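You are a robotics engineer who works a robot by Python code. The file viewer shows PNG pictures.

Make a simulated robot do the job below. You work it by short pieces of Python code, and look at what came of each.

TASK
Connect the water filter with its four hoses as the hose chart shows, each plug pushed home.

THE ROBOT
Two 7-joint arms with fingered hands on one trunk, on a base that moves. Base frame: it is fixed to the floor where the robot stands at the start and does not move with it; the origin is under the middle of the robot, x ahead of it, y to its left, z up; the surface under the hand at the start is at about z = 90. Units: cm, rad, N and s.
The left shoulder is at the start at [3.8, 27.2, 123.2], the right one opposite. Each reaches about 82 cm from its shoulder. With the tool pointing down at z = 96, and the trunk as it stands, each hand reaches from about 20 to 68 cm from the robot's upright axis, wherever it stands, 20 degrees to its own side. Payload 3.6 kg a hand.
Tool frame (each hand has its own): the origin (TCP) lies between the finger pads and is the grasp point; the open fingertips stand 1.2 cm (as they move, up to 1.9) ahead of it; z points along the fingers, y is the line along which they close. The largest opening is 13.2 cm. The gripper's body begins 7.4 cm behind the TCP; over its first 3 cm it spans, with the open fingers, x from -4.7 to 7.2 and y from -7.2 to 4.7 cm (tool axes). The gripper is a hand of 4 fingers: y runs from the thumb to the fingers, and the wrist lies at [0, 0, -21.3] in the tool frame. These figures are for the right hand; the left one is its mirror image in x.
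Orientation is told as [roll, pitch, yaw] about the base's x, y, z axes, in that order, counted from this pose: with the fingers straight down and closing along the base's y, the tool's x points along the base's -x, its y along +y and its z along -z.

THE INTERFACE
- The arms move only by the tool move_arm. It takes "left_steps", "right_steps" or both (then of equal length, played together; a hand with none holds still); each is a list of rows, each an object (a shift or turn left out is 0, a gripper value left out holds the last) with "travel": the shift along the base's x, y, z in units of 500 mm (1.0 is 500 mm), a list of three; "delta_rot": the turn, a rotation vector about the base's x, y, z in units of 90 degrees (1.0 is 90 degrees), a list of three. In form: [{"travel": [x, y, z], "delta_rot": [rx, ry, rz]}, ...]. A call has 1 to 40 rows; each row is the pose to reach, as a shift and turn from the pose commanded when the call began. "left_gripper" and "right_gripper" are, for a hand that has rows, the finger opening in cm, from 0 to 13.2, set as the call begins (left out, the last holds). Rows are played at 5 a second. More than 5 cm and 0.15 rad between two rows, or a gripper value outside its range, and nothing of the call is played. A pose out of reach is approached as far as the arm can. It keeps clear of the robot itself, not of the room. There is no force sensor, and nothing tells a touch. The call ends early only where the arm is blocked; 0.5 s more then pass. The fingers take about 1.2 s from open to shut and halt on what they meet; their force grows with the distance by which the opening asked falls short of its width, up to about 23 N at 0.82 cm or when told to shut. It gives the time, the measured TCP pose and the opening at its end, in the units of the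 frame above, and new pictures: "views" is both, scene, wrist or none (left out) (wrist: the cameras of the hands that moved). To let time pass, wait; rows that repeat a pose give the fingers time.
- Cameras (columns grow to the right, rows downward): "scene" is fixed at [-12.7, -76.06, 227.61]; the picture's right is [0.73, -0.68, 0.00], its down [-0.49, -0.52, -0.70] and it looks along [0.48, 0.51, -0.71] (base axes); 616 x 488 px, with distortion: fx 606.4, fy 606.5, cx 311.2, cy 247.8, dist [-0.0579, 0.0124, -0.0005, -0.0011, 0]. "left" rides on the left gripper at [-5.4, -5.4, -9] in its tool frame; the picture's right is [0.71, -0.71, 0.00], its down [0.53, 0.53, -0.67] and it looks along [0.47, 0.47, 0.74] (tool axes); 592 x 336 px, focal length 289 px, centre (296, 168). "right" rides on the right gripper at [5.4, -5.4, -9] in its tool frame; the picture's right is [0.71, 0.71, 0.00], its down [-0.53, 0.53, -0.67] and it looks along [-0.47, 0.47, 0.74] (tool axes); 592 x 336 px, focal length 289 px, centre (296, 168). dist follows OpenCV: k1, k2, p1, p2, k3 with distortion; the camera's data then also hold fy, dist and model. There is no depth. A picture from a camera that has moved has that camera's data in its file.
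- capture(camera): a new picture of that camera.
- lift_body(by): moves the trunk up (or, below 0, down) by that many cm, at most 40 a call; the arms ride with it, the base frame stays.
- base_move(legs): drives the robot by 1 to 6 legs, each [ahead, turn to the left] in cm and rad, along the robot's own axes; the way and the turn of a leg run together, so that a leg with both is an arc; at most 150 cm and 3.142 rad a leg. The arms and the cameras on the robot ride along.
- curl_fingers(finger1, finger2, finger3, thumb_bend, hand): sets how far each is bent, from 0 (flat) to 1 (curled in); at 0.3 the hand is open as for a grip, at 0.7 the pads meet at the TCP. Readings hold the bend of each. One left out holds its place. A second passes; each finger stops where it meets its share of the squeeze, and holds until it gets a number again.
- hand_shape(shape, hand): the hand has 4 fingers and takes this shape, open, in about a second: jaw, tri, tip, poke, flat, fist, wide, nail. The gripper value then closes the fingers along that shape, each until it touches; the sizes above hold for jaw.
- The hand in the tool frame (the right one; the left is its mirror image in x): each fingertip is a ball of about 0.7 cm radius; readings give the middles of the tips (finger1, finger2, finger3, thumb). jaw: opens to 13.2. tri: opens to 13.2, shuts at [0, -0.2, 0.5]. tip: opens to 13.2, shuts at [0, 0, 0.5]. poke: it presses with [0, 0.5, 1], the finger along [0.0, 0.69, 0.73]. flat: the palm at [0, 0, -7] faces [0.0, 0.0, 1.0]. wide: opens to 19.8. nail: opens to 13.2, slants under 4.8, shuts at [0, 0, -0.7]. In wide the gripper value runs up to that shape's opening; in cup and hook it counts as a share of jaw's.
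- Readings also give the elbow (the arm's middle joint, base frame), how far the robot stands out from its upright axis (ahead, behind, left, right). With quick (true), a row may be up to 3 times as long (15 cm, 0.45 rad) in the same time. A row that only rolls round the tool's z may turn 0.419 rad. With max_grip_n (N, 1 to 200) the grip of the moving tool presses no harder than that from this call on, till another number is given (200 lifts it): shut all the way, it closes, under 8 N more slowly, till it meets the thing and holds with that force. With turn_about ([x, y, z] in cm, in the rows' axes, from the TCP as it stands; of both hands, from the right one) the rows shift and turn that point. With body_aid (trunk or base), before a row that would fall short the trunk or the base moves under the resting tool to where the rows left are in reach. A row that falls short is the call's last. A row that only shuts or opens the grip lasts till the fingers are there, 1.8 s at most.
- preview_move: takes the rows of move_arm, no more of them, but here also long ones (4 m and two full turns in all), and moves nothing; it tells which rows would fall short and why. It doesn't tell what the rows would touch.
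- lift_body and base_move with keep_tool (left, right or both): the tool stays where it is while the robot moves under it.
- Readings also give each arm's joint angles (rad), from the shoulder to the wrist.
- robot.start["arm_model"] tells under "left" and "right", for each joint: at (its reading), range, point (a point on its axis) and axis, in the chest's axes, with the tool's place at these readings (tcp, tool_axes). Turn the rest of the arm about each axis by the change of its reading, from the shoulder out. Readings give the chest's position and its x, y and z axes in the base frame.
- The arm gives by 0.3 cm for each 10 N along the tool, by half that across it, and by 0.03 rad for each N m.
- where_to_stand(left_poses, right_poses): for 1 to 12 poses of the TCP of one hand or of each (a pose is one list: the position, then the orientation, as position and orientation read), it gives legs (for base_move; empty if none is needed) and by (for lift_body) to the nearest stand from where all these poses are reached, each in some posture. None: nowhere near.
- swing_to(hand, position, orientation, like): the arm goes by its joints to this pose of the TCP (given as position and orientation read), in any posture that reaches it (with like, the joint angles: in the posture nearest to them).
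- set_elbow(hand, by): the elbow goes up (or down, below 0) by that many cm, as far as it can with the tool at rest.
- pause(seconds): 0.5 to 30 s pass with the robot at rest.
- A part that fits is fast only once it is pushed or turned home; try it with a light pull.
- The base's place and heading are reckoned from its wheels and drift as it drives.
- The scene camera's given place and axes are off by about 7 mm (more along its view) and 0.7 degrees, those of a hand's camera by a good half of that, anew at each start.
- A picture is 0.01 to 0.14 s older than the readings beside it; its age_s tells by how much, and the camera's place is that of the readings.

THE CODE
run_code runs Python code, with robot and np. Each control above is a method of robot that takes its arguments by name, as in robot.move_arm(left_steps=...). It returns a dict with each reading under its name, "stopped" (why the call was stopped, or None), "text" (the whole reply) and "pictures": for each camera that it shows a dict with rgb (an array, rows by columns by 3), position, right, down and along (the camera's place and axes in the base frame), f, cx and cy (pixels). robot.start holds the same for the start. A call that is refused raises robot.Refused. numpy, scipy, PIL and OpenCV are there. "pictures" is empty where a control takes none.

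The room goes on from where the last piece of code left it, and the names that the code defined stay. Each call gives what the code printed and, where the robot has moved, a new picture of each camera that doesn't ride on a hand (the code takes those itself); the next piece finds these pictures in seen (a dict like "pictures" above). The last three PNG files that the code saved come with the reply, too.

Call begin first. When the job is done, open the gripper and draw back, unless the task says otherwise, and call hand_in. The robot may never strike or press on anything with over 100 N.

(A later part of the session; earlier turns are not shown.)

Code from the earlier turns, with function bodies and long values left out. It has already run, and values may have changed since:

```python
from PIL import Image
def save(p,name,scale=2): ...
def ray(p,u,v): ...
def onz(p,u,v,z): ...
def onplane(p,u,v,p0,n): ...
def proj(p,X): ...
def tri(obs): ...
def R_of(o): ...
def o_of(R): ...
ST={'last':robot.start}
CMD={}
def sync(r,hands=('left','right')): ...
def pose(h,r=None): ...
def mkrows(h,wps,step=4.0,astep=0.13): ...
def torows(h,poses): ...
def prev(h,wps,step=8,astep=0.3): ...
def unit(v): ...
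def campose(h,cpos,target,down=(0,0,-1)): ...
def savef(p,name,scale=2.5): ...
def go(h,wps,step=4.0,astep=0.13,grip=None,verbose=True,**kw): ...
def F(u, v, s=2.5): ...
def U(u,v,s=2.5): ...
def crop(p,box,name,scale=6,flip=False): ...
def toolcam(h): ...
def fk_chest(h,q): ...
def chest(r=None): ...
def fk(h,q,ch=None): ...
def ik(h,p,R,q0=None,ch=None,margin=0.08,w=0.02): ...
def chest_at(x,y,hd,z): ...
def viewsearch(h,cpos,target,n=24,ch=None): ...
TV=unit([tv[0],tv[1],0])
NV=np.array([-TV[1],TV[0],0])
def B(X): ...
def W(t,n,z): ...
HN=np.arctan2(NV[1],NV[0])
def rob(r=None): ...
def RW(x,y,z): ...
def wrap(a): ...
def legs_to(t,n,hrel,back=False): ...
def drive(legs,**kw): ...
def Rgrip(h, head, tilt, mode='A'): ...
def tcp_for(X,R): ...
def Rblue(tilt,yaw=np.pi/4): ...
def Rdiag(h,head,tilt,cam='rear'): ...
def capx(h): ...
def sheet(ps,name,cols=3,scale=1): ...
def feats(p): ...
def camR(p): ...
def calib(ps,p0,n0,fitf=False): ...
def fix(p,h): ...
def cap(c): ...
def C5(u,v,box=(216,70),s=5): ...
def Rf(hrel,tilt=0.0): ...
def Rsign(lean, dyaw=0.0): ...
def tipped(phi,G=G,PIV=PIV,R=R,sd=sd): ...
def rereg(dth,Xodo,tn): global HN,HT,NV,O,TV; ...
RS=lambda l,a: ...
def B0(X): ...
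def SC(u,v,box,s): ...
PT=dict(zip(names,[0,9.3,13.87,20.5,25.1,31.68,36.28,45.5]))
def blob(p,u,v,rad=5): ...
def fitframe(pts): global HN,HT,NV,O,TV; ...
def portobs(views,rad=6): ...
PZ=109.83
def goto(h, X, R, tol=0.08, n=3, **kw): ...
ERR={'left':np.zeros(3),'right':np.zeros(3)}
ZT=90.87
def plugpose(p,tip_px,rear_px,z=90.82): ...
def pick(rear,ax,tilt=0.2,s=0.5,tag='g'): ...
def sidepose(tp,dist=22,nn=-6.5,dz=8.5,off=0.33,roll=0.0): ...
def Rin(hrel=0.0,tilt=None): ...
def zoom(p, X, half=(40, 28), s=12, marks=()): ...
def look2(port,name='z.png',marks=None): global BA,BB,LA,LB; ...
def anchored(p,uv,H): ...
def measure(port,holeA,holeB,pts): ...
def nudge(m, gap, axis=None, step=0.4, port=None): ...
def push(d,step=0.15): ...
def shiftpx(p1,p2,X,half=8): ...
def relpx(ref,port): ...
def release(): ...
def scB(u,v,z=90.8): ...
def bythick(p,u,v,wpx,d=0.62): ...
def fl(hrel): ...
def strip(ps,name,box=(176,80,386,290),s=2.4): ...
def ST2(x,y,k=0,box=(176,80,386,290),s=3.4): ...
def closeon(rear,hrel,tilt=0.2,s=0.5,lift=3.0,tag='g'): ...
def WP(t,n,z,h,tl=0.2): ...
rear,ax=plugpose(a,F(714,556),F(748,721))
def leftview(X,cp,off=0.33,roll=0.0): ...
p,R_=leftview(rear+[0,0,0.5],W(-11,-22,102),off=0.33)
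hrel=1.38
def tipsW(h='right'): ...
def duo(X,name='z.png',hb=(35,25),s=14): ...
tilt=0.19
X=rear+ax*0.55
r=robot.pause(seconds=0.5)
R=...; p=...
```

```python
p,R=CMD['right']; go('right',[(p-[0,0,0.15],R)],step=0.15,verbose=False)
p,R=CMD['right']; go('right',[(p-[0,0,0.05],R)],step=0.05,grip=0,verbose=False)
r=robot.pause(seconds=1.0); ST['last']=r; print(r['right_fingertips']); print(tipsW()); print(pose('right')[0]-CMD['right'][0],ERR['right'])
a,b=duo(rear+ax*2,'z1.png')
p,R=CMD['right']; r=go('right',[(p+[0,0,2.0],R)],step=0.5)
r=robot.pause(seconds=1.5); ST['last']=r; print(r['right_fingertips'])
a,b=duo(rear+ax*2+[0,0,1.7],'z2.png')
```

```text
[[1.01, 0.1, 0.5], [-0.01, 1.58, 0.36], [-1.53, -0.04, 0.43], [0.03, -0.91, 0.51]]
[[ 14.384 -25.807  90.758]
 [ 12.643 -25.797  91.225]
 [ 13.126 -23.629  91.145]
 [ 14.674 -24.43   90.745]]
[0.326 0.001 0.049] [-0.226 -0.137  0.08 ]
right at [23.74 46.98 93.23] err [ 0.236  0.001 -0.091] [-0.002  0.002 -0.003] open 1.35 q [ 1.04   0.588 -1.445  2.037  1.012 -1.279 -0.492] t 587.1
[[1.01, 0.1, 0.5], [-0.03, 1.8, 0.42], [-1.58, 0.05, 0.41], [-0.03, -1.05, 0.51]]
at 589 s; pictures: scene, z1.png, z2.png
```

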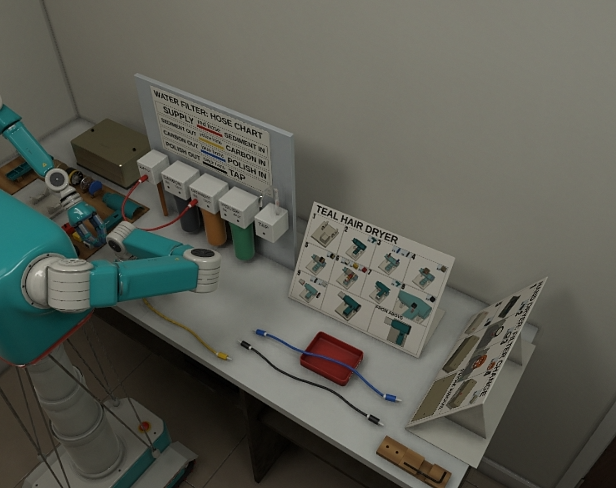

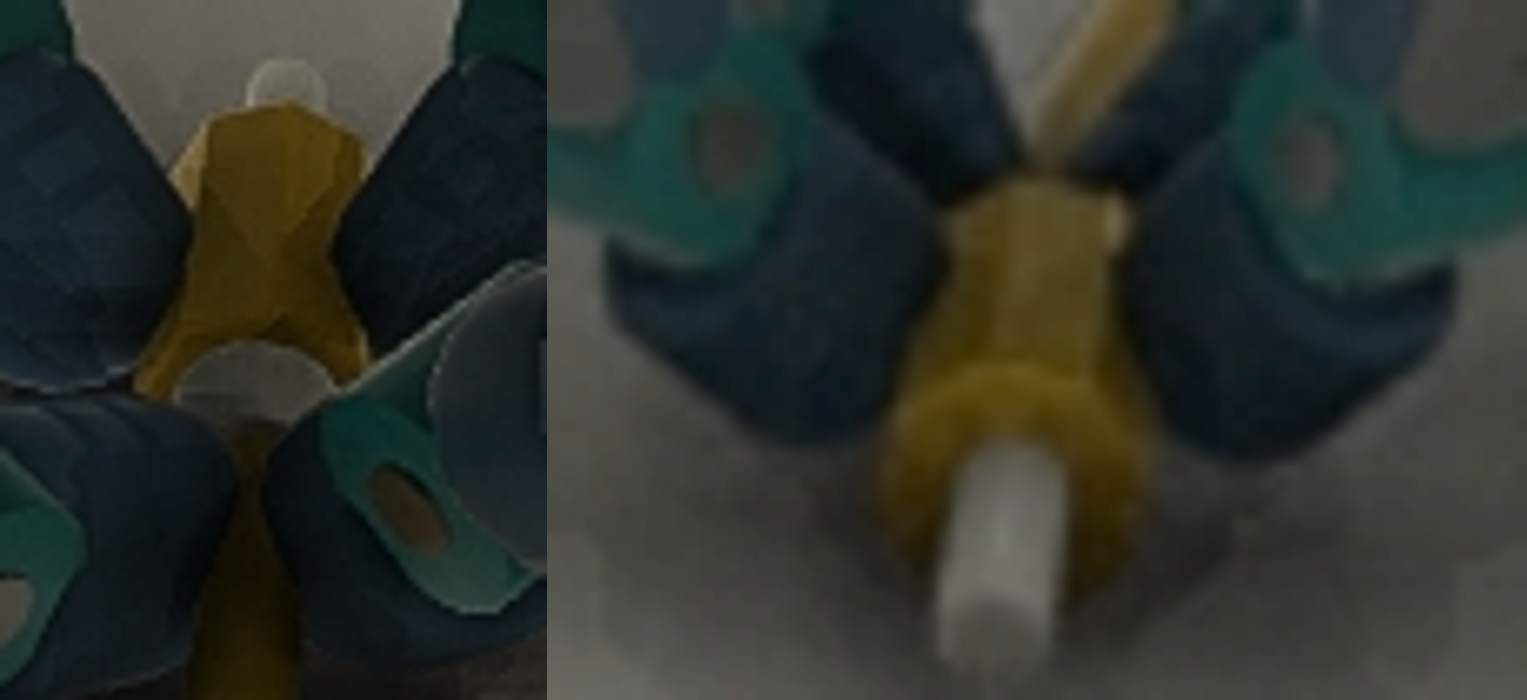

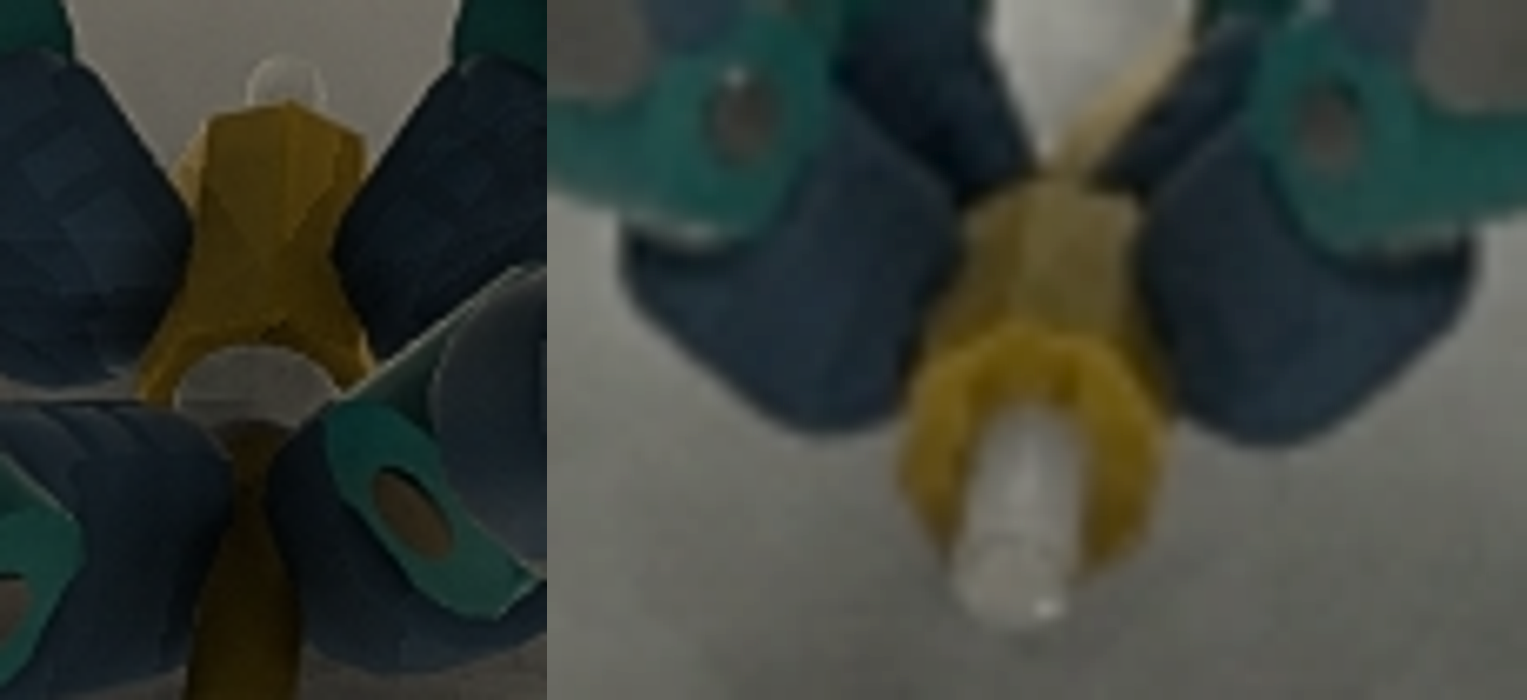

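```python
def pick2(rear,hrel,tilt=0.19,s=0.55,tag='g',lift=2.5,pre=True):
    f_,l_=fl(hrel); R=Rin(hrel,tilt); X=rear+f_*s
    if pre:
        goto('right',[X[0],X[1],93.0],R,step=1.5,grip=3.6,n=2)
        go('right',[(tcp_for([X[0],X[1],91.7],R)+ERR['right'],R)],step=0.5,verbose=False)
    go('right',[(tcp_for([X[0],X[1],91.6],R)+ERR['right'],R)],step=0.15,grip=2.95,verbose=False,astep=0.05)
    goto('right',[X[0],X[1],91.4],R,step=0.3,n=2,tol=0.06)
    z0=(pose('right')[0]-CMD['right'][0])[2]
    for k in range(6):
        p,R=CMD['right']; go('right',[(p-[0,0,0.2],R)],step=0.1,verbose=False); lag=(pose('right')[0]-CMD['right'][0])[2]-z0
        print(tipsW()[:,2],round(lag,2))
        if lag>0.2 and tipsW()[[0,3],2].mean()<90.95: break
        if tipsW()[[0,3],2].mean()<90.7: break
    a=cap('right')
    p,R=CMD['right']; go('right',[(p-[0,0,0.05],R)],step=0.05,grip=0,verbose=False)
    r=robot.pause(seconds=1.0); ST['last']=r; print(r['right_fingertips'],tipsW()[:,2]); b=cap('right')
    p,R=CMD['right']; r=go('right',[(p+[0,0,lift],R)],step=0.5); print(r['right_fingertips']); c=cap('right')
    ims=[np.asarray(Image.fromarray(np.asarray(q['rgb'])[::-1,::-1][120:235,236:326].astype(np.uint8)).resize((495,632),Image.BICUBIC)) for q in (a,b,c)]
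    Image.fromarray(np.hstack(ims)).save(tag+'.png'); return R
pl,Rl=CMD['left']; p,R_=sidepose(PT['CIN'],dist=21,nn=-10,dz=7); print(B(p))
go('left',[(pl+[0,0,19]-TV*2,Rl),(p+[0,0,4],R_),(p,R_)],step=2.5)
go('right',[WP(12.5,-24,99,1.0),WP(10.5,-21,106,0.5),WP(9.3,-16,110.3,0.15,0.22),WP(9.3,-10,110.3,0,0.22)],step=1.2,astep=0.07)
print(ST['last']['right_fingertips'])
a=cap('right'); savef(a,'r.png')
```

```text
[ -0.836  -5.35  116.887]
left at [ 39.75  66.28 116.71] err [ 0.356  0.285 -0.177] [-0.002 -0.002  0.005] open 0.37 q [ 1.92   1.011 -2.08   1.861 -0.33   0.18   1.365] t 592.8
right at [ 37.48  55.21 110.58] err [ 0.339  0.183 -0.208] [-0.     0.007  0.004] open 1.34 q [ 1.358  0.367 -1.084  1.599  1.173 -1.705  0.609] t 598.1
[[1.15, 0.02, 0.47], [-0.03, 1.8, 0.42], [-1.55, 0.01, 0.35], [0.01, -0.92, 0.5]]
at 599 s; pictures: scene, r.png
```

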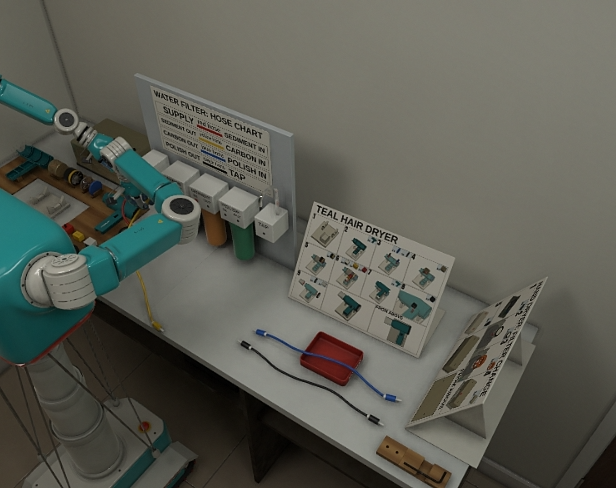

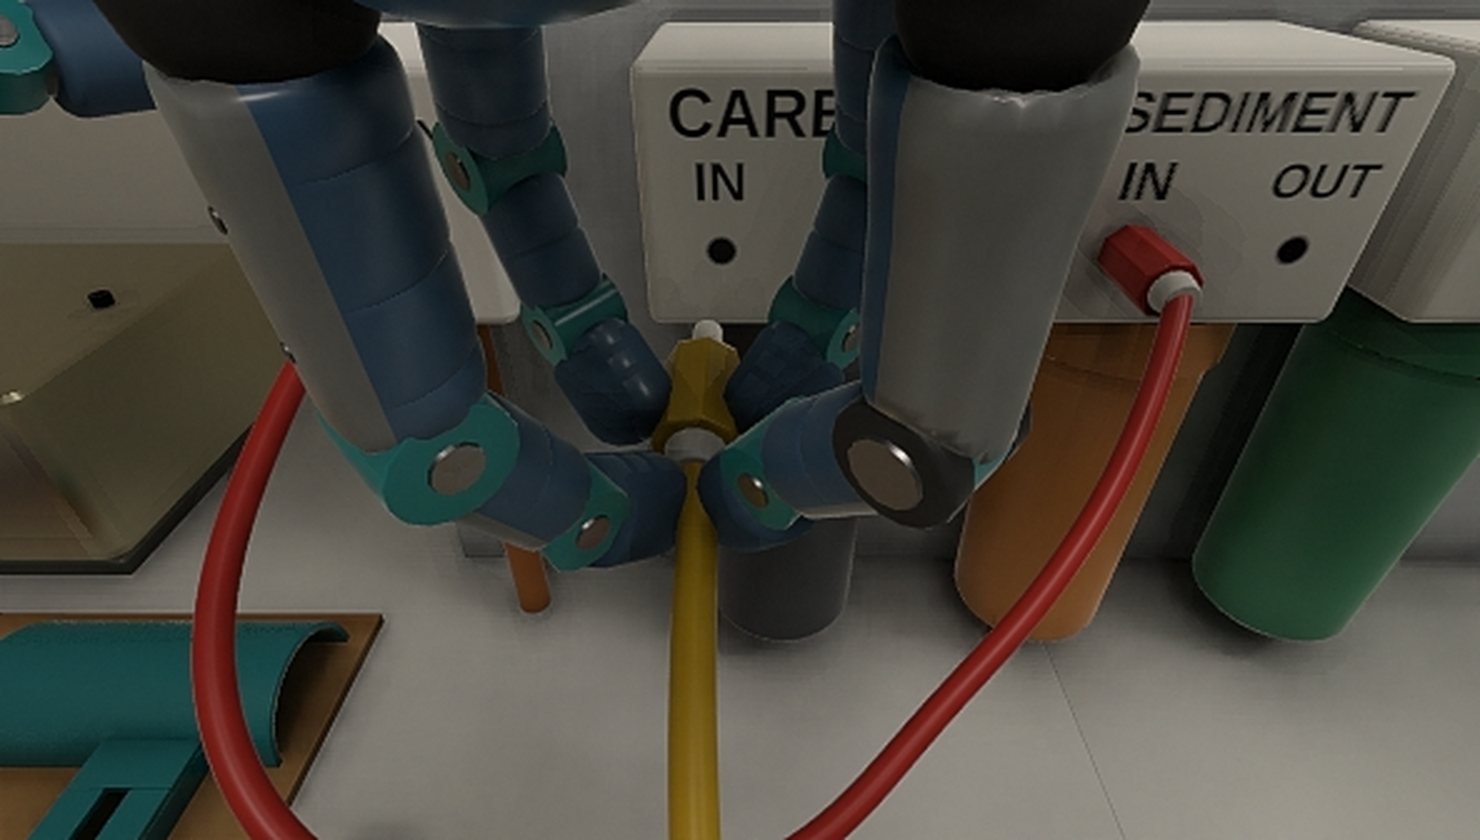

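```python
print(scB(154,323),scB(163,331))
goto('right',W(PT['CIN'],-5.4,PZ+0.15),Rin(0,0.22),step=1.0)
look2('CIN')
```

```text
[ 28.903 -31.721  90.8  ] [ 32.986 -32.351  90.8  ]
right tips at [  9.408  -5.432 110.101] err [-0.006 -0.099  0.122] ang [0.002 0.006 0.005] open 1.34 q [ 1.38  0.34 -1.08  1.41  1.17 -1.65  0.47] t 604.1
at 605 s; pictures: scene, z.png
```

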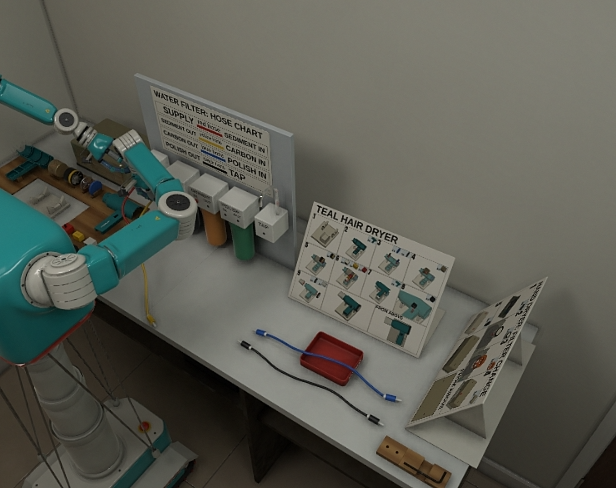

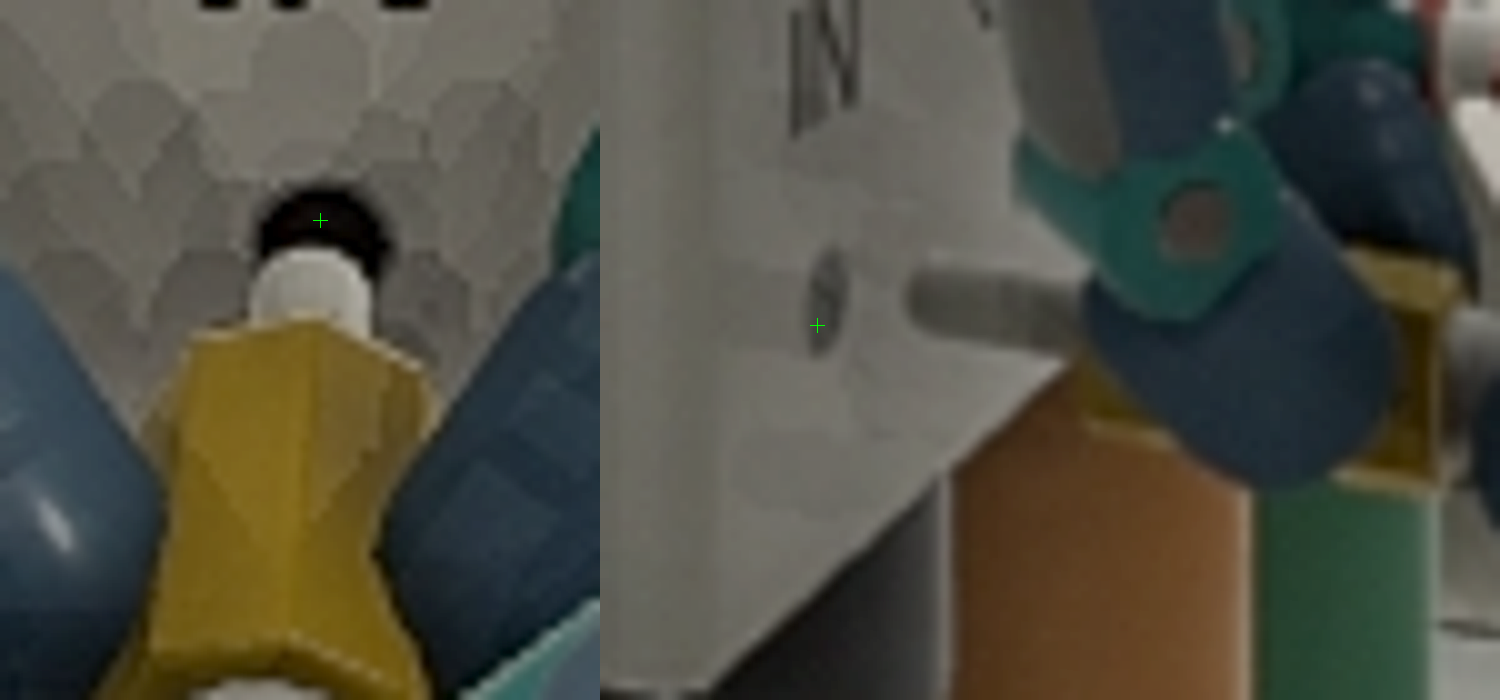

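```python
m=measure('CIN',(322,245),(827,302),dict(tip=((311,302),(912,297)),base=((297,450),(1100,322)),rear=((262,790),(1465,370))))
```

```text
tip t,n,z from hole [-0.03 -0.74  0.13] | full tri [-0.02 -0.76  0.09] [0.04 0.04]
base t,n,z from hole [-0.03 -2.29  0.12] | full tri [-0.03 -2.31  0.09] [0.04 0.04]
rear t,n,z from hole [-0.05 -5.07  0.12] | full tri [-0.05 -5.09  0.08] [0.04 0.04]
at 605 s; pictures: none, as the robot has not moved
```

```python
nudge(np.array([-0.03,-0.75,0.11]),0.25,port='CIN')
look2('CIN')
```

```text
right at [ 42.06  56.23 110.48] err [ 0.268  0.182 -0.052] [0.002 0.006 0.004] open 1.34 q [ 1.386  0.332 -1.08   1.386  1.164 -1.644  0.45 ] t 605.5
at 606 s; pictures: scene, z.png
```

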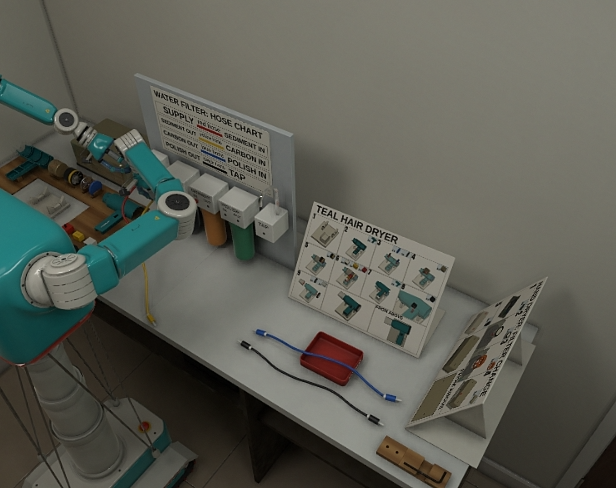

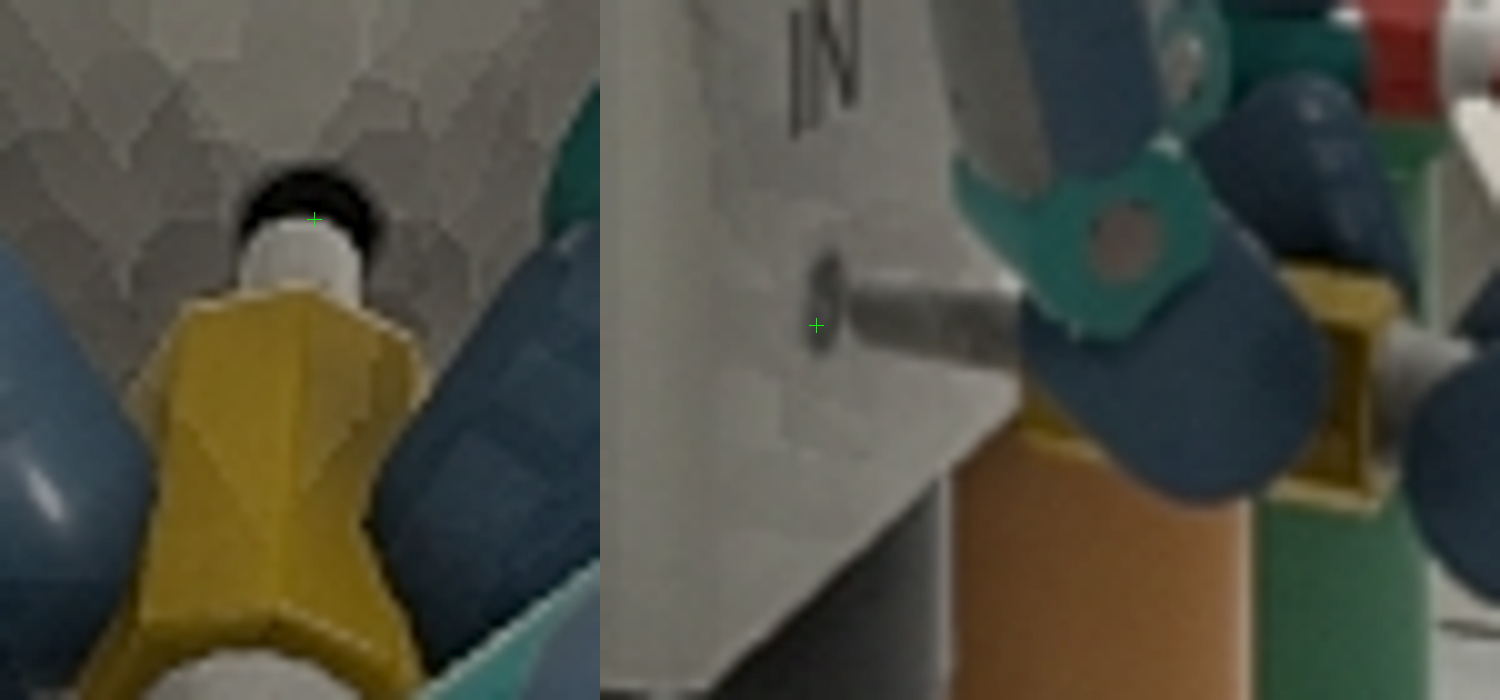

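```python
m=measure('CIN',(310,226),(827,302),dict(tip=((301,270),(853,315))))
nudge(m['tip'],0.2,port='CIN')
p0,R0_=CMD['right']; e0=pose('right')[0]-p0
for d in (0.7,0.4,0.4):
    r=push(d)
look2('CIN')
```

```text
tip t,n,z from hole [-0.04 -0.24 -0.06] | full tri [-0.04 -0.26 -0.1 ] [0.04 0.04]
right at [ 42.09  56.2  110.51] err [ 0.246  0.183 -0.084] [0.002 0.006 0.005] open 1.34 q [ 1.386  0.333 -1.08   1.388  1.164 -1.644  0.45 ] t 606.3
cmd adv 0.7 lag t,n,z [ 0.09 -0.08 -0.11] ang [-0.     0.007  0.005] [[1.15, 0.02, 0.47], [-0.03, 1.8, 0.42], [-1.55, 0.01, 0.35], [0.01, -0.92, 0.5]]
cmd adv 1.1 lag t,n,z [ 0.12 -0.11 -0.04] ang [-0.     0.007  0.005] [[0.98, 0.04, 0.4], [-0.01, 1.61, 0.36], [-1.55, 0.01, 0.35], [0.01, -0.92, 0.5]]
cmd adv 1.5 lag t,n,z [ 0.13 -0.24  0.04] ang [-0.     0.007  0.008] [[0.98, 0.04, 0.4], [-0.01, 1.61, 0.36], [-1.55, 0.01, 0.35], [0.01, -0.92, 0.5]]
at 611 s; pictures: scene, z.png
```

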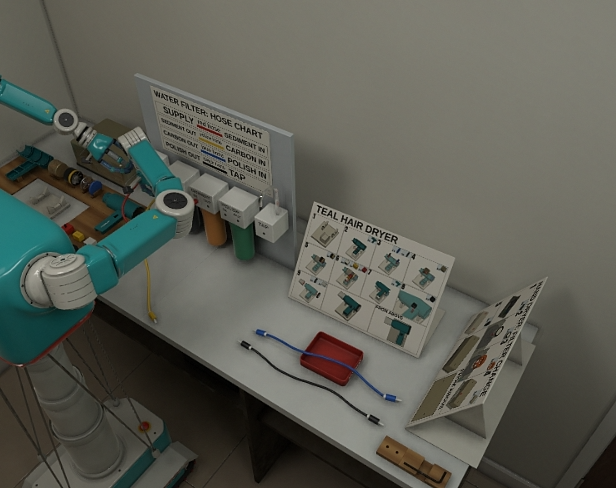

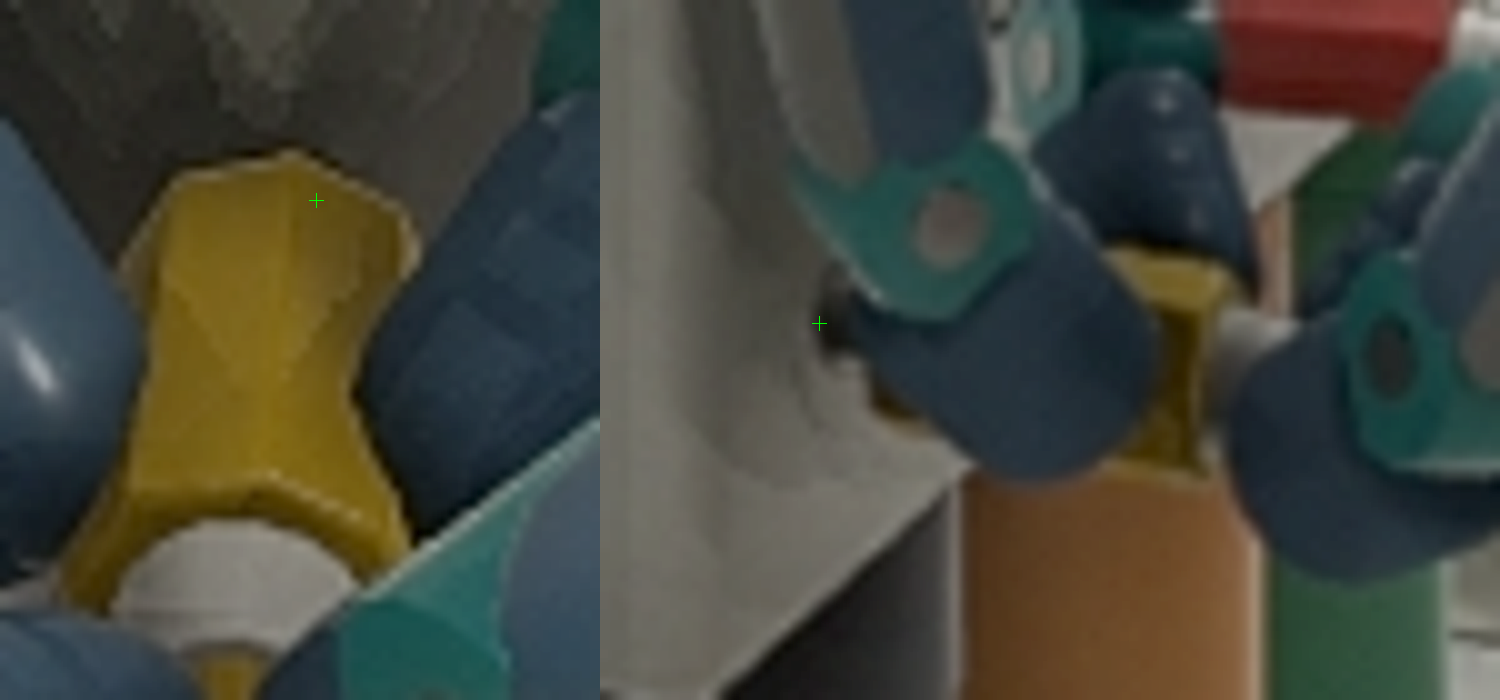

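```python
ref=LB
for d in (0.4,0.3,0.3,0.2):
    r=push(d); relpx(ref,'CIN')
look2('CIN')
```

```text
cmd adv 1.9 lag t,n,z [ 0.1  -0.44 -0.05] ang [0.002 0.01  0.006] [[0.98, 0.04, 0.4], [-0.01, 1.61, 0.36], [-1.55, 0.01, 0.35], [0.01, -0.92, 0.5]]
   plug [2.8 0.4] 0.96 box [ 0.8 -0.6] 0.98 plug-box [2. 1.]
cmd adv 2.2 lag t,n,z [ 0.01 -0.63  0.02] ang [-0.003  0.009  0.001] [[0.98, 0.04, 0.4], [-0.01, 1.61, 0.36], [-1.55, 0.01, 0.35], [0.01, -0.92, 0.5]]
   plug [6.4 0.2] 0.96 box [ 1.6 -1.4] 0.9 plug-box [4.8 1.6]
cmd adv 2.5 lag t,n,z [-0.03 -0.62 -0.03] ang [-0.002  0.007  0.001] [[0.98, 0.04, 0.4], [-0.01, 1.61, 0.36], [-1.55, 0.01, 0.35], [0.01, -0.92, 0.5]]
   plug [10.   0.4] 0.95 box [ 2.2 -1.8] 0.84 plug-box [7.8 2.2]
cmd adv 2.7 lag t,n,z [-0.04 -0.81 -0.02] ang [-0.003  0.006 -0.001] [[0.98, 0.04, 0.4], [-0.01, 1.61, 0.36], [-1.55, 0.01, 0.35], [0.01, -0.92, 0.5]]
   plug [10.  0.] 0.89 box [ 2.4 -1.8] 0.85 plug-box [7.6 1.8]
at 617 s; pictures: scene, z.png
```

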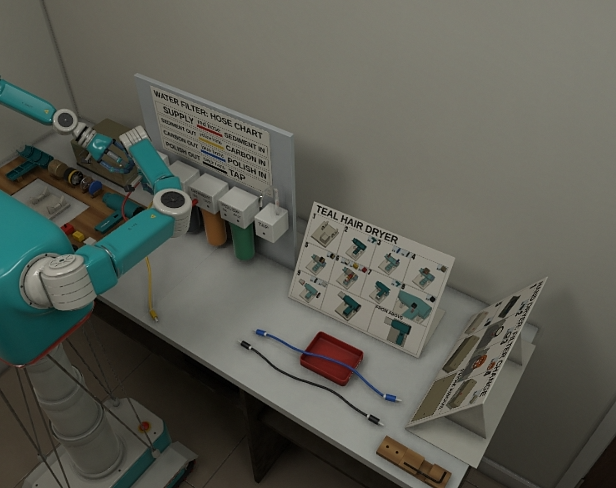

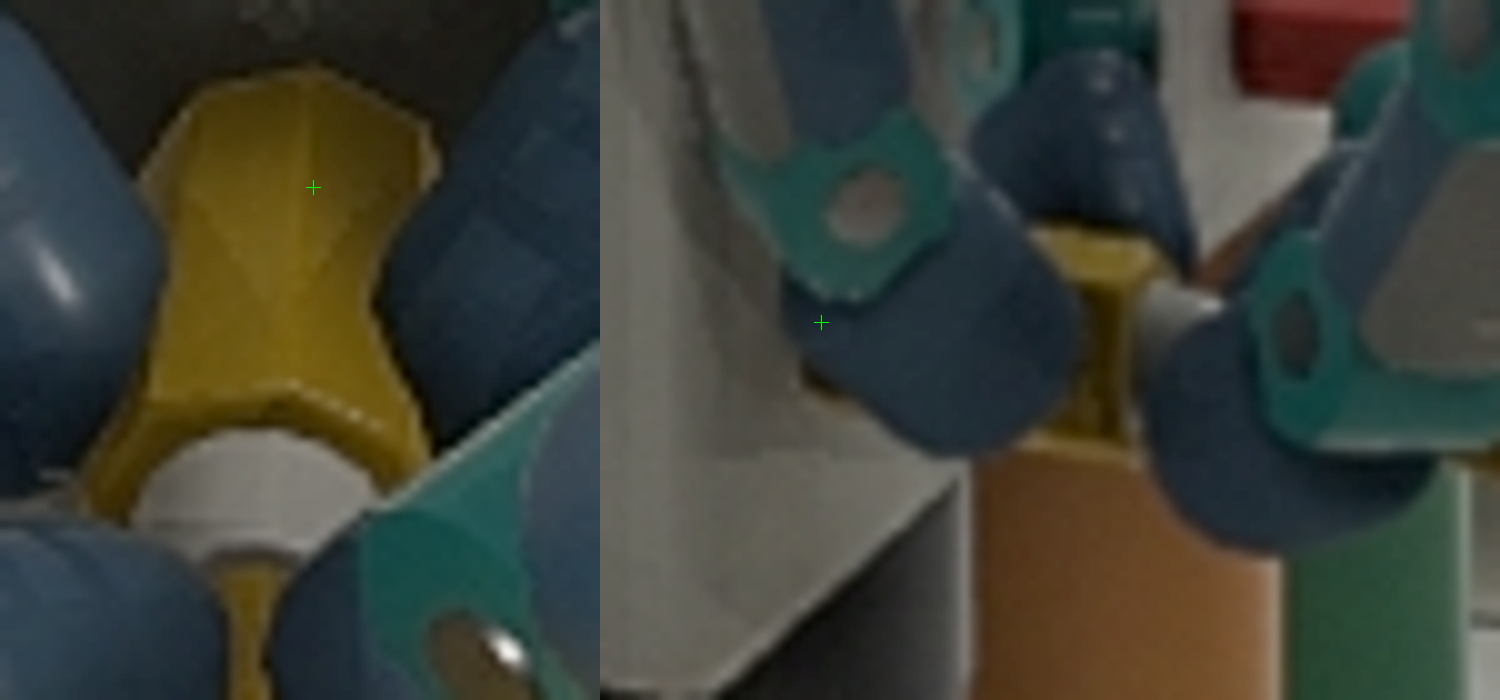

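```python
ref=LB
for d in (-0.75,-0.35,-0.3):
    r=push(d); relpx(ref,'CIN')
release()
look2('CIN')
```

```text
cmd adv 1.95 lag t,n,z [-0.03 -0.07 -0.03] ang [ 0.001  0.    -0.001] [[0.98, 0.04, 0.4], [-0.01, 1.61, 0.36], [-1.55, 0.01, 0.35], [0.01, -0.92, 0.5]]
   plug [-3.2  1.2] 0.97 box [-2.4  1.4] 0.97 plug-box [-0.8 -0.2]
cmd adv 1.6 lag t,n,z [ 0.04  0.18 -0.08] ang [-0.    -0.001  0.002] [[0.98, 0.04, 0.4], [0.0, 1.69, 0.39], [-1.55, 0.01, 0.35], [0.01, -0.92, 0.5]]
   plug [-5.4  1.4] 0.96 box [-4.   1.6] 0.96 plug-box [-1.4 -0.2]
cmd adv 1.3 lag t,n,z [ 0.06  0.45 -0.08] ang [ 0.002 -0.005  0.001] [[0.98, 0.04, 0.4], [0.0, 1.69, 0.39], [-1.55, 0.01, 0.35], [0.01, -0.92, 0.5]]
   plug [-6.6  2.2] 0.95 box [-4.6  2. ] 0.92 plug-box [-2.   0.2]
right at [ 40.08  55.41 117.59] err [ 0.431 -0.079 -0.004] [ 0.    -0.     0.001] open 3.46 q [ 1.485  0.375 -1.005  1.482  1.264 -1.772  0.524] t 627.7
at 628 s; pictures: scene, z.png
```

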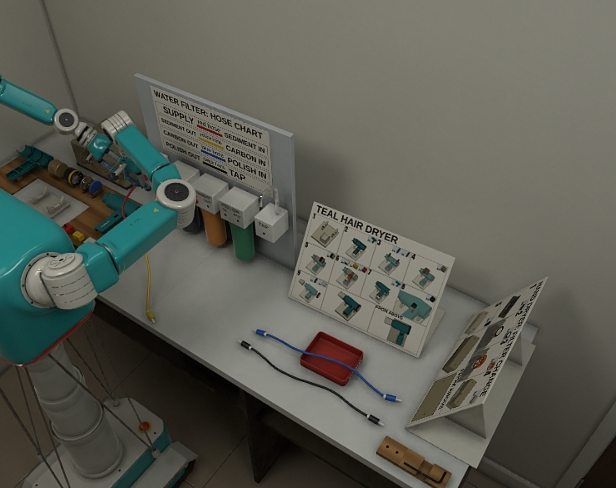

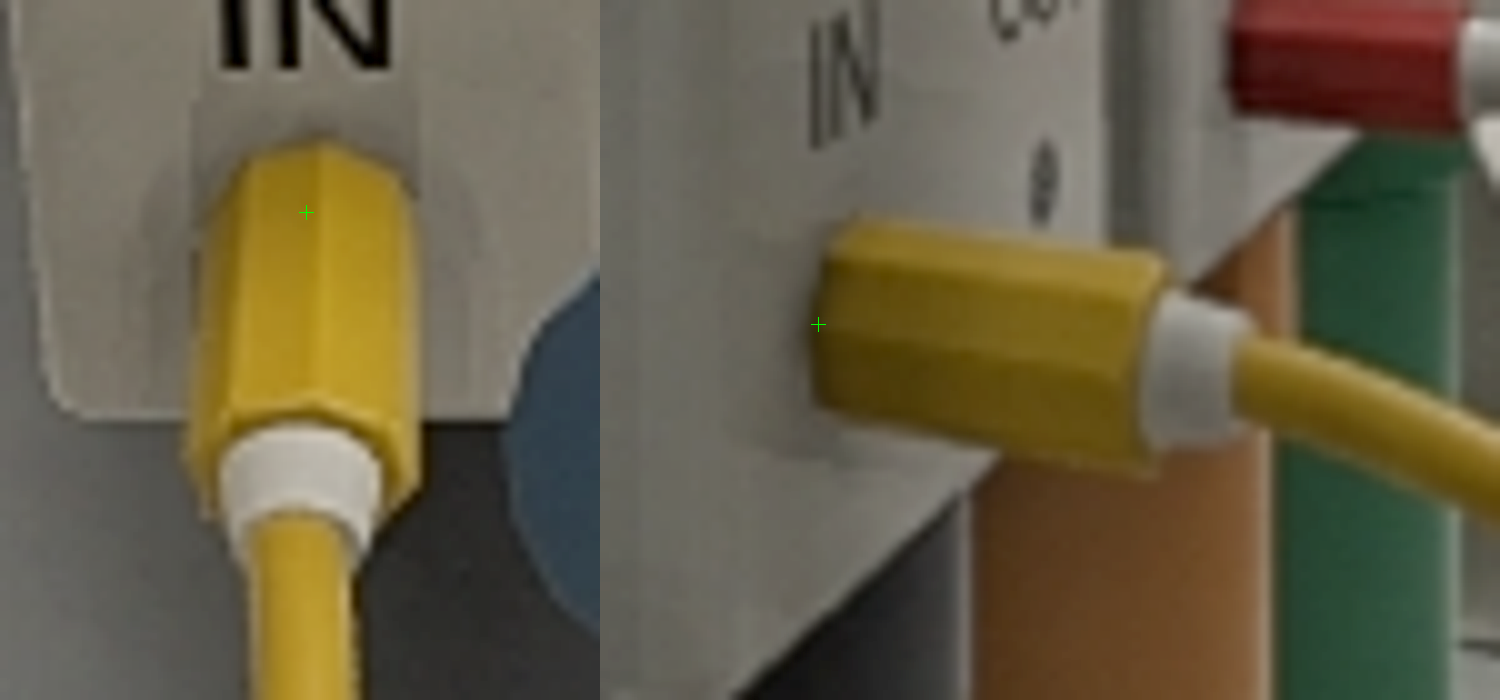

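```python
sc=cap('scene'); crop(sc,(110,230,200,350),'s.png') if False else None
Image.fromarray(np.asarray(sc['rgb'])[230:350,100:220].astype(np.uint8)).resize((840,840),Image.BICUBIC).save('s.png')
print(scB(150,315),scB(157,325))
print([j['range'] for j in robot.start['arm_model']['right']['joints']] if 'joints' in robot.start['arm_model']['right'] else robot.start['arm_model']['right'])
wps=[WP(16,-14,118,0),WP(26,-18,113,-0.6,0.15),WP(30,-23,104,-1.4,0.15),WP(27,-29,98,-2.0,0.19)]
x=prev('right',wps)
```

```text
[ 25.916 -30.268  90.8  ] [ 30.109 -31.76   90.8  ]
{'at': [1.06011, 0.83793, -0.86743, 2.10103, 1.41651, -1.83853, -0.20124], 'range': [[-1.15192, 2.96706], [-0.40143, 2.56563], [-2.56563, 2.56563], [0.03491, 2.51327], [-2.86234, 2.86234], [-2.00713, 2.00713], [-3.00197, 3.00197]], 'point': [[1.89, -21.46, 0.15], [3.64, -27.96, 1.13], [10.66, -33.7, -1.2], [28.94, -44.95, -6.16], [33.52, -36.7, -4.08], [37.2, -18.19, 1.15], [37.29, -18.19, -4.35]], 'axis': [[-0.0003, -0.9553, 0.2955], [-0.4881, -0.2578, -0.8338], [0.7494, -0.6136, -0.2489], [0.0828, -0.2861, 0.9546], [0.1877, 0.9452, 0.267], [0.9798, -0.1992, 0.0162], [0.0164, -0.0006, -0.9999]], 'slides': [False, False, False, False, False, False, False], 'tcp': [37.55, -18.2, -20.14], 'tool_axes': [[-0.9999, -0.0008, -0.0164], [-0.0008, 1.0, -0.0006], [0.0164, -0.0006, -0.9999]]}
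every row is in reach
right fingertips at the last pose, as now bent (base frame): [[25.3, 34.8, 97.5], [24.6, 31.4, 98.2], [21.1, 32.1, 98.1], [21.9, 35.4, 97.6]]
at 628 s; pictures: scene, s.png
```

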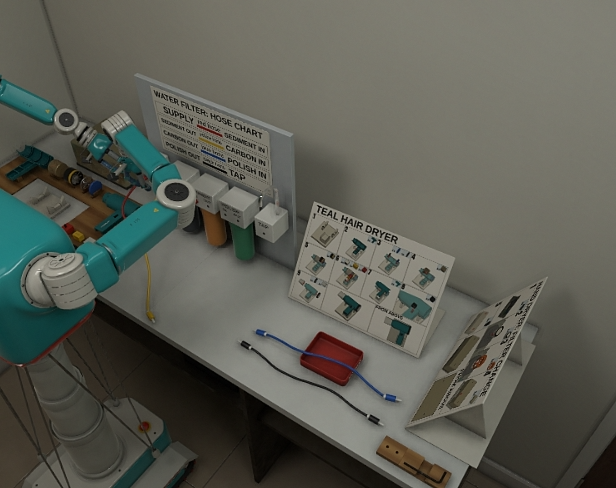

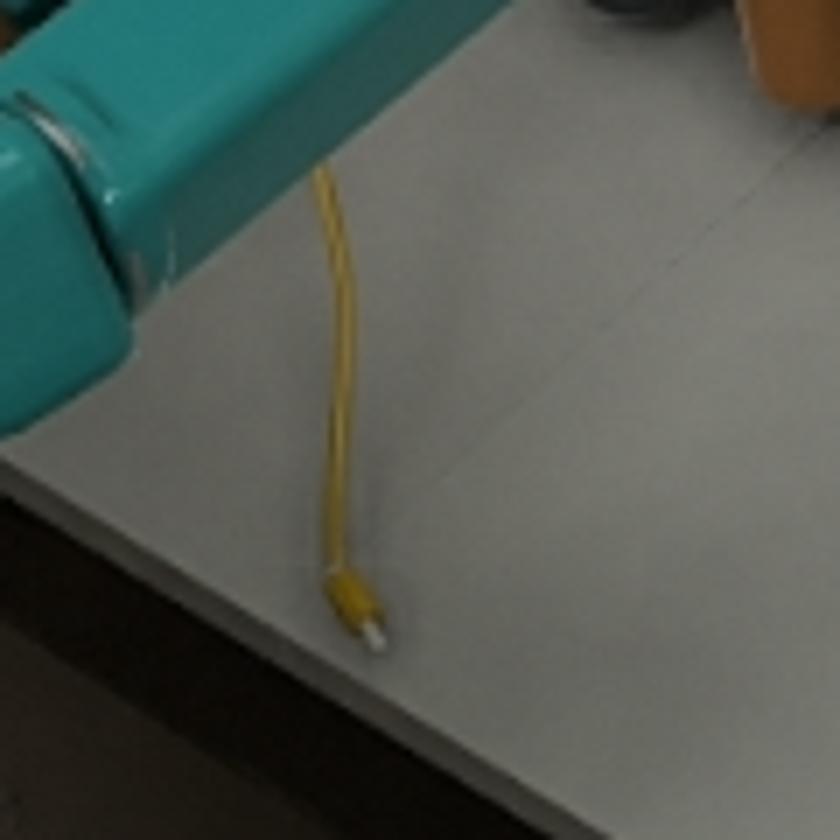

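```python
pl,Rl=CMD['left']
go('left',[(pl+[0,0,4],Rl),(pl-NV*3-TV*4+[0,0,7],Rl)],step=2.5)
go('right',wps[:3],step=2.5,astep=0.12,grip=5)
goto('right',W(26,-30,98),Rin(-2.1,0.19),step=1.5,astep=0.1)
a=cap('right'); savef(a,'r.png')
```

```text
left at [ 35.95  69.48 123.68] err [ 0.409  0.298 -0.207] [-0.002 -0.002  0.006] open 0.37 q [ 2.138  1.203 -2.176  1.99  -0.325  0.302  1.408] t 629.7
right at [ 29.73  32.01 104.3 ] err [ 0.305  0.057 -0.194] [-0.001  0.002 -0.003] open 4.83 q [ 1.129  0.958 -1.206  2.257  1.332 -1.696  2.115] t 633.5
right tips at [ 25.989 -29.935  98.099] err [0.061 0.026 0.099] ang [0.001 0.001 0.004] open 4.83 q [ 0.97  0.75 -1.28  2.28  1.23 -1.77  2.99] t 637.2
at 637 s; pictures: scene, r.png
```

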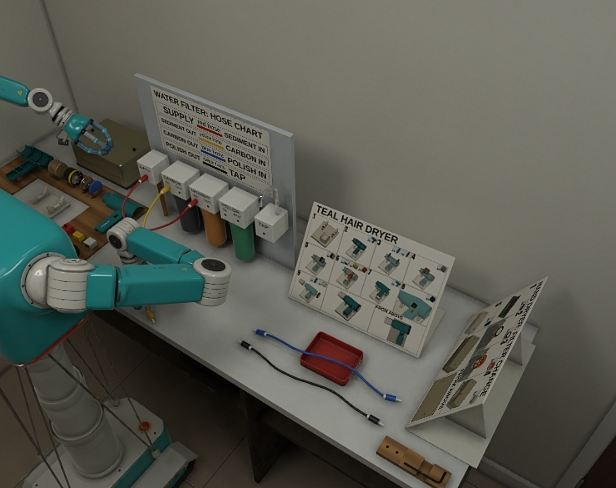

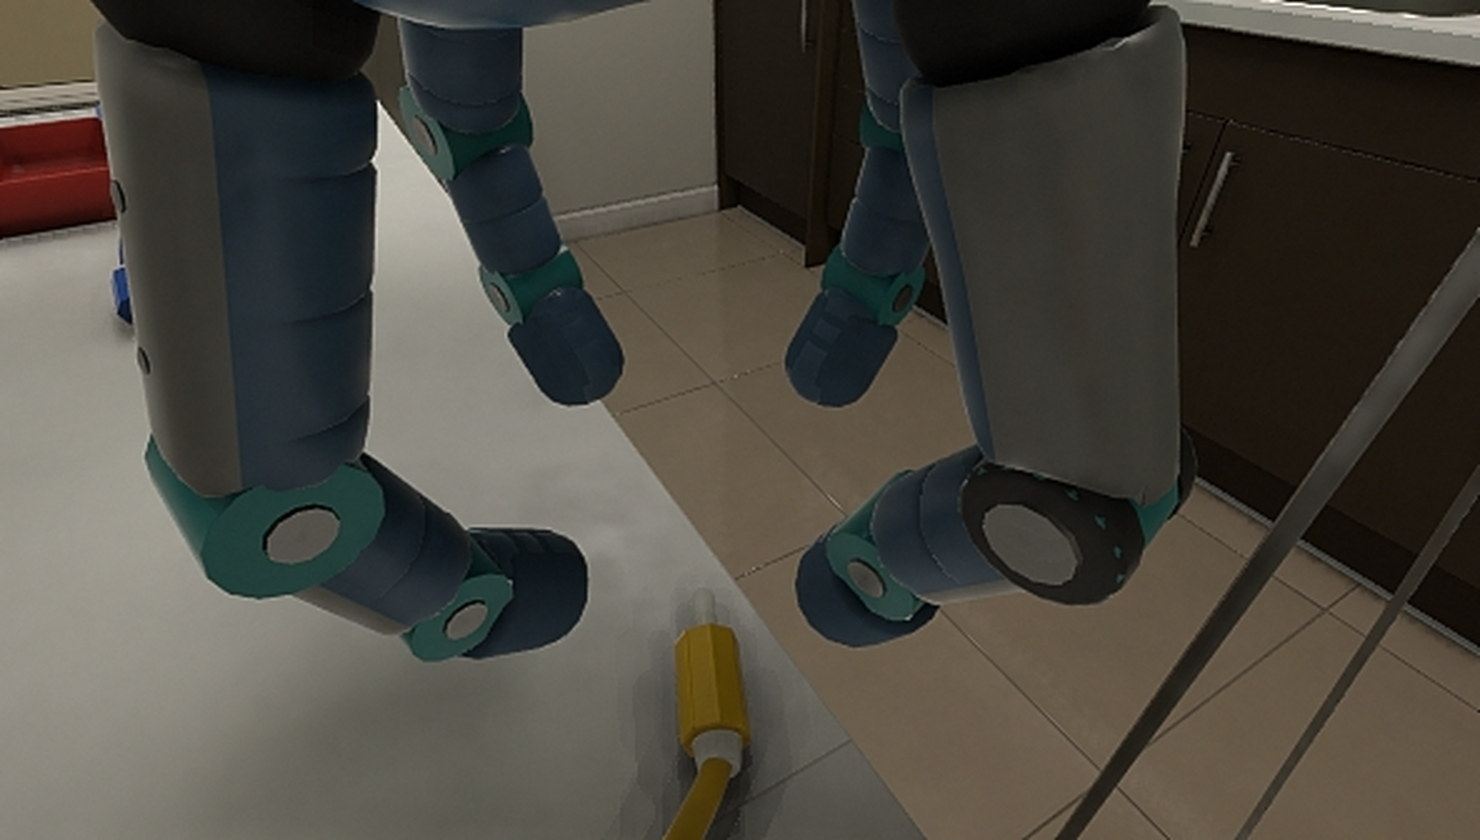

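```python
rear,ax=plugpose(a,F(704,597),F(719,762))
hrel=wrap(np.arctan2(ax[1],ax[0])-HN)
x=prev('right',[(tcp_for(rear+ax*0.55+[0,0,0.3],Rin(hrel,0.19)),Rin(hrel,0.19))])
```

```text
plug rear [ 24.66  -29.447  90.82 ] len 4.38 hrel -1.985
every row is in reach
right fingertips at the last pose, as now bent (base frame): [[24.7, 36.8, 90.6], [24.0, 32.5, 91.4], [19.5, 33.2, 91.3], [20.3, 37.6, 90.6]]
at 637 s; pictures: scene
```

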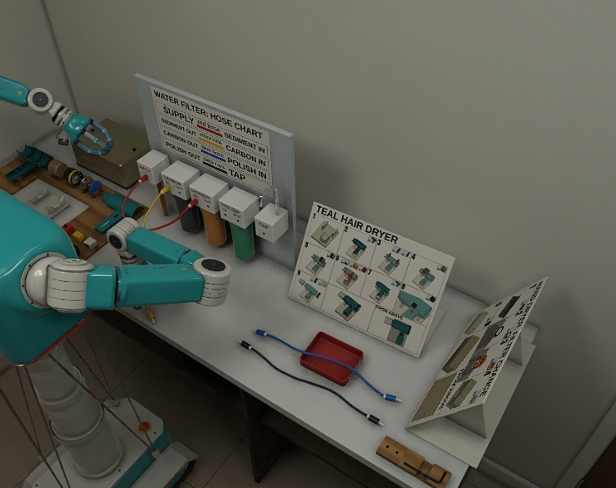

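```python
hrel=-2.02; f_,l_=fl(hrel); X=rear+f_*0.55
goto('right',[X[0],X[1],93.0],Rin(hrel,0.19),step=1.2,grip=3.8,n=2)
a=cap('right'); savef(a,'r.png')
```

```text
right tips at [ 25.211 -29.579  92.909] err [ 0.12  -0.031 -0.091] ang [0.004 0.006 0.001] open 3.72 q [ 0.91  0.69 -1.37  2.17  1.09 -1.7   2.87] t 639.8
at 640 s; pictures: scene, r.png
```

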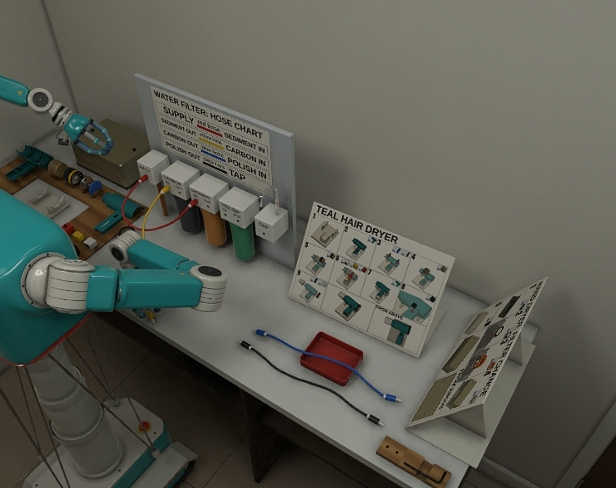

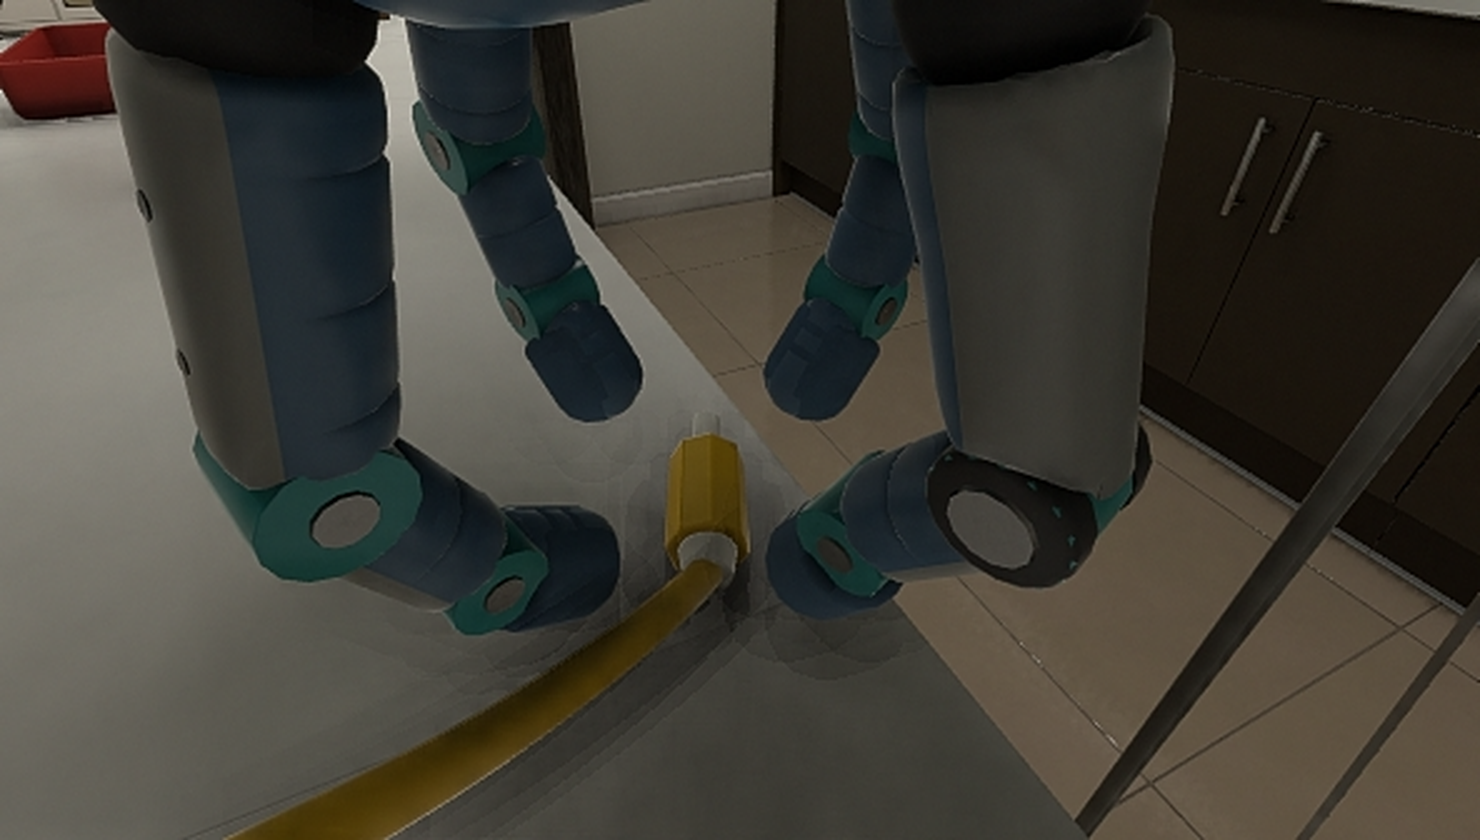

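```python
rear,ax=plugpose(a,F(706,424),F(708,574))
X=rear+f_*0.55+l_*0.15
goto('right',[X[0],X[1],91.6],Rin(hrel,0.19),step=0.5,n=1)
a=cap('right'); savef(a,'r.png')
```

```text
plug rear [ 24.564 -29.402  90.82 ] len 4.38 hrel -1.974
right tips at [ 25.123 -29.475  91.539] err [ 0.032  0.006 -0.061] ang [0.004 0.006 0.001] open 3.72 q [ 0.91  0.69 -1.4   2.14  1.07 -1.66  2.85] t 640.8
at 641 s; pictures: scene, r.png
```

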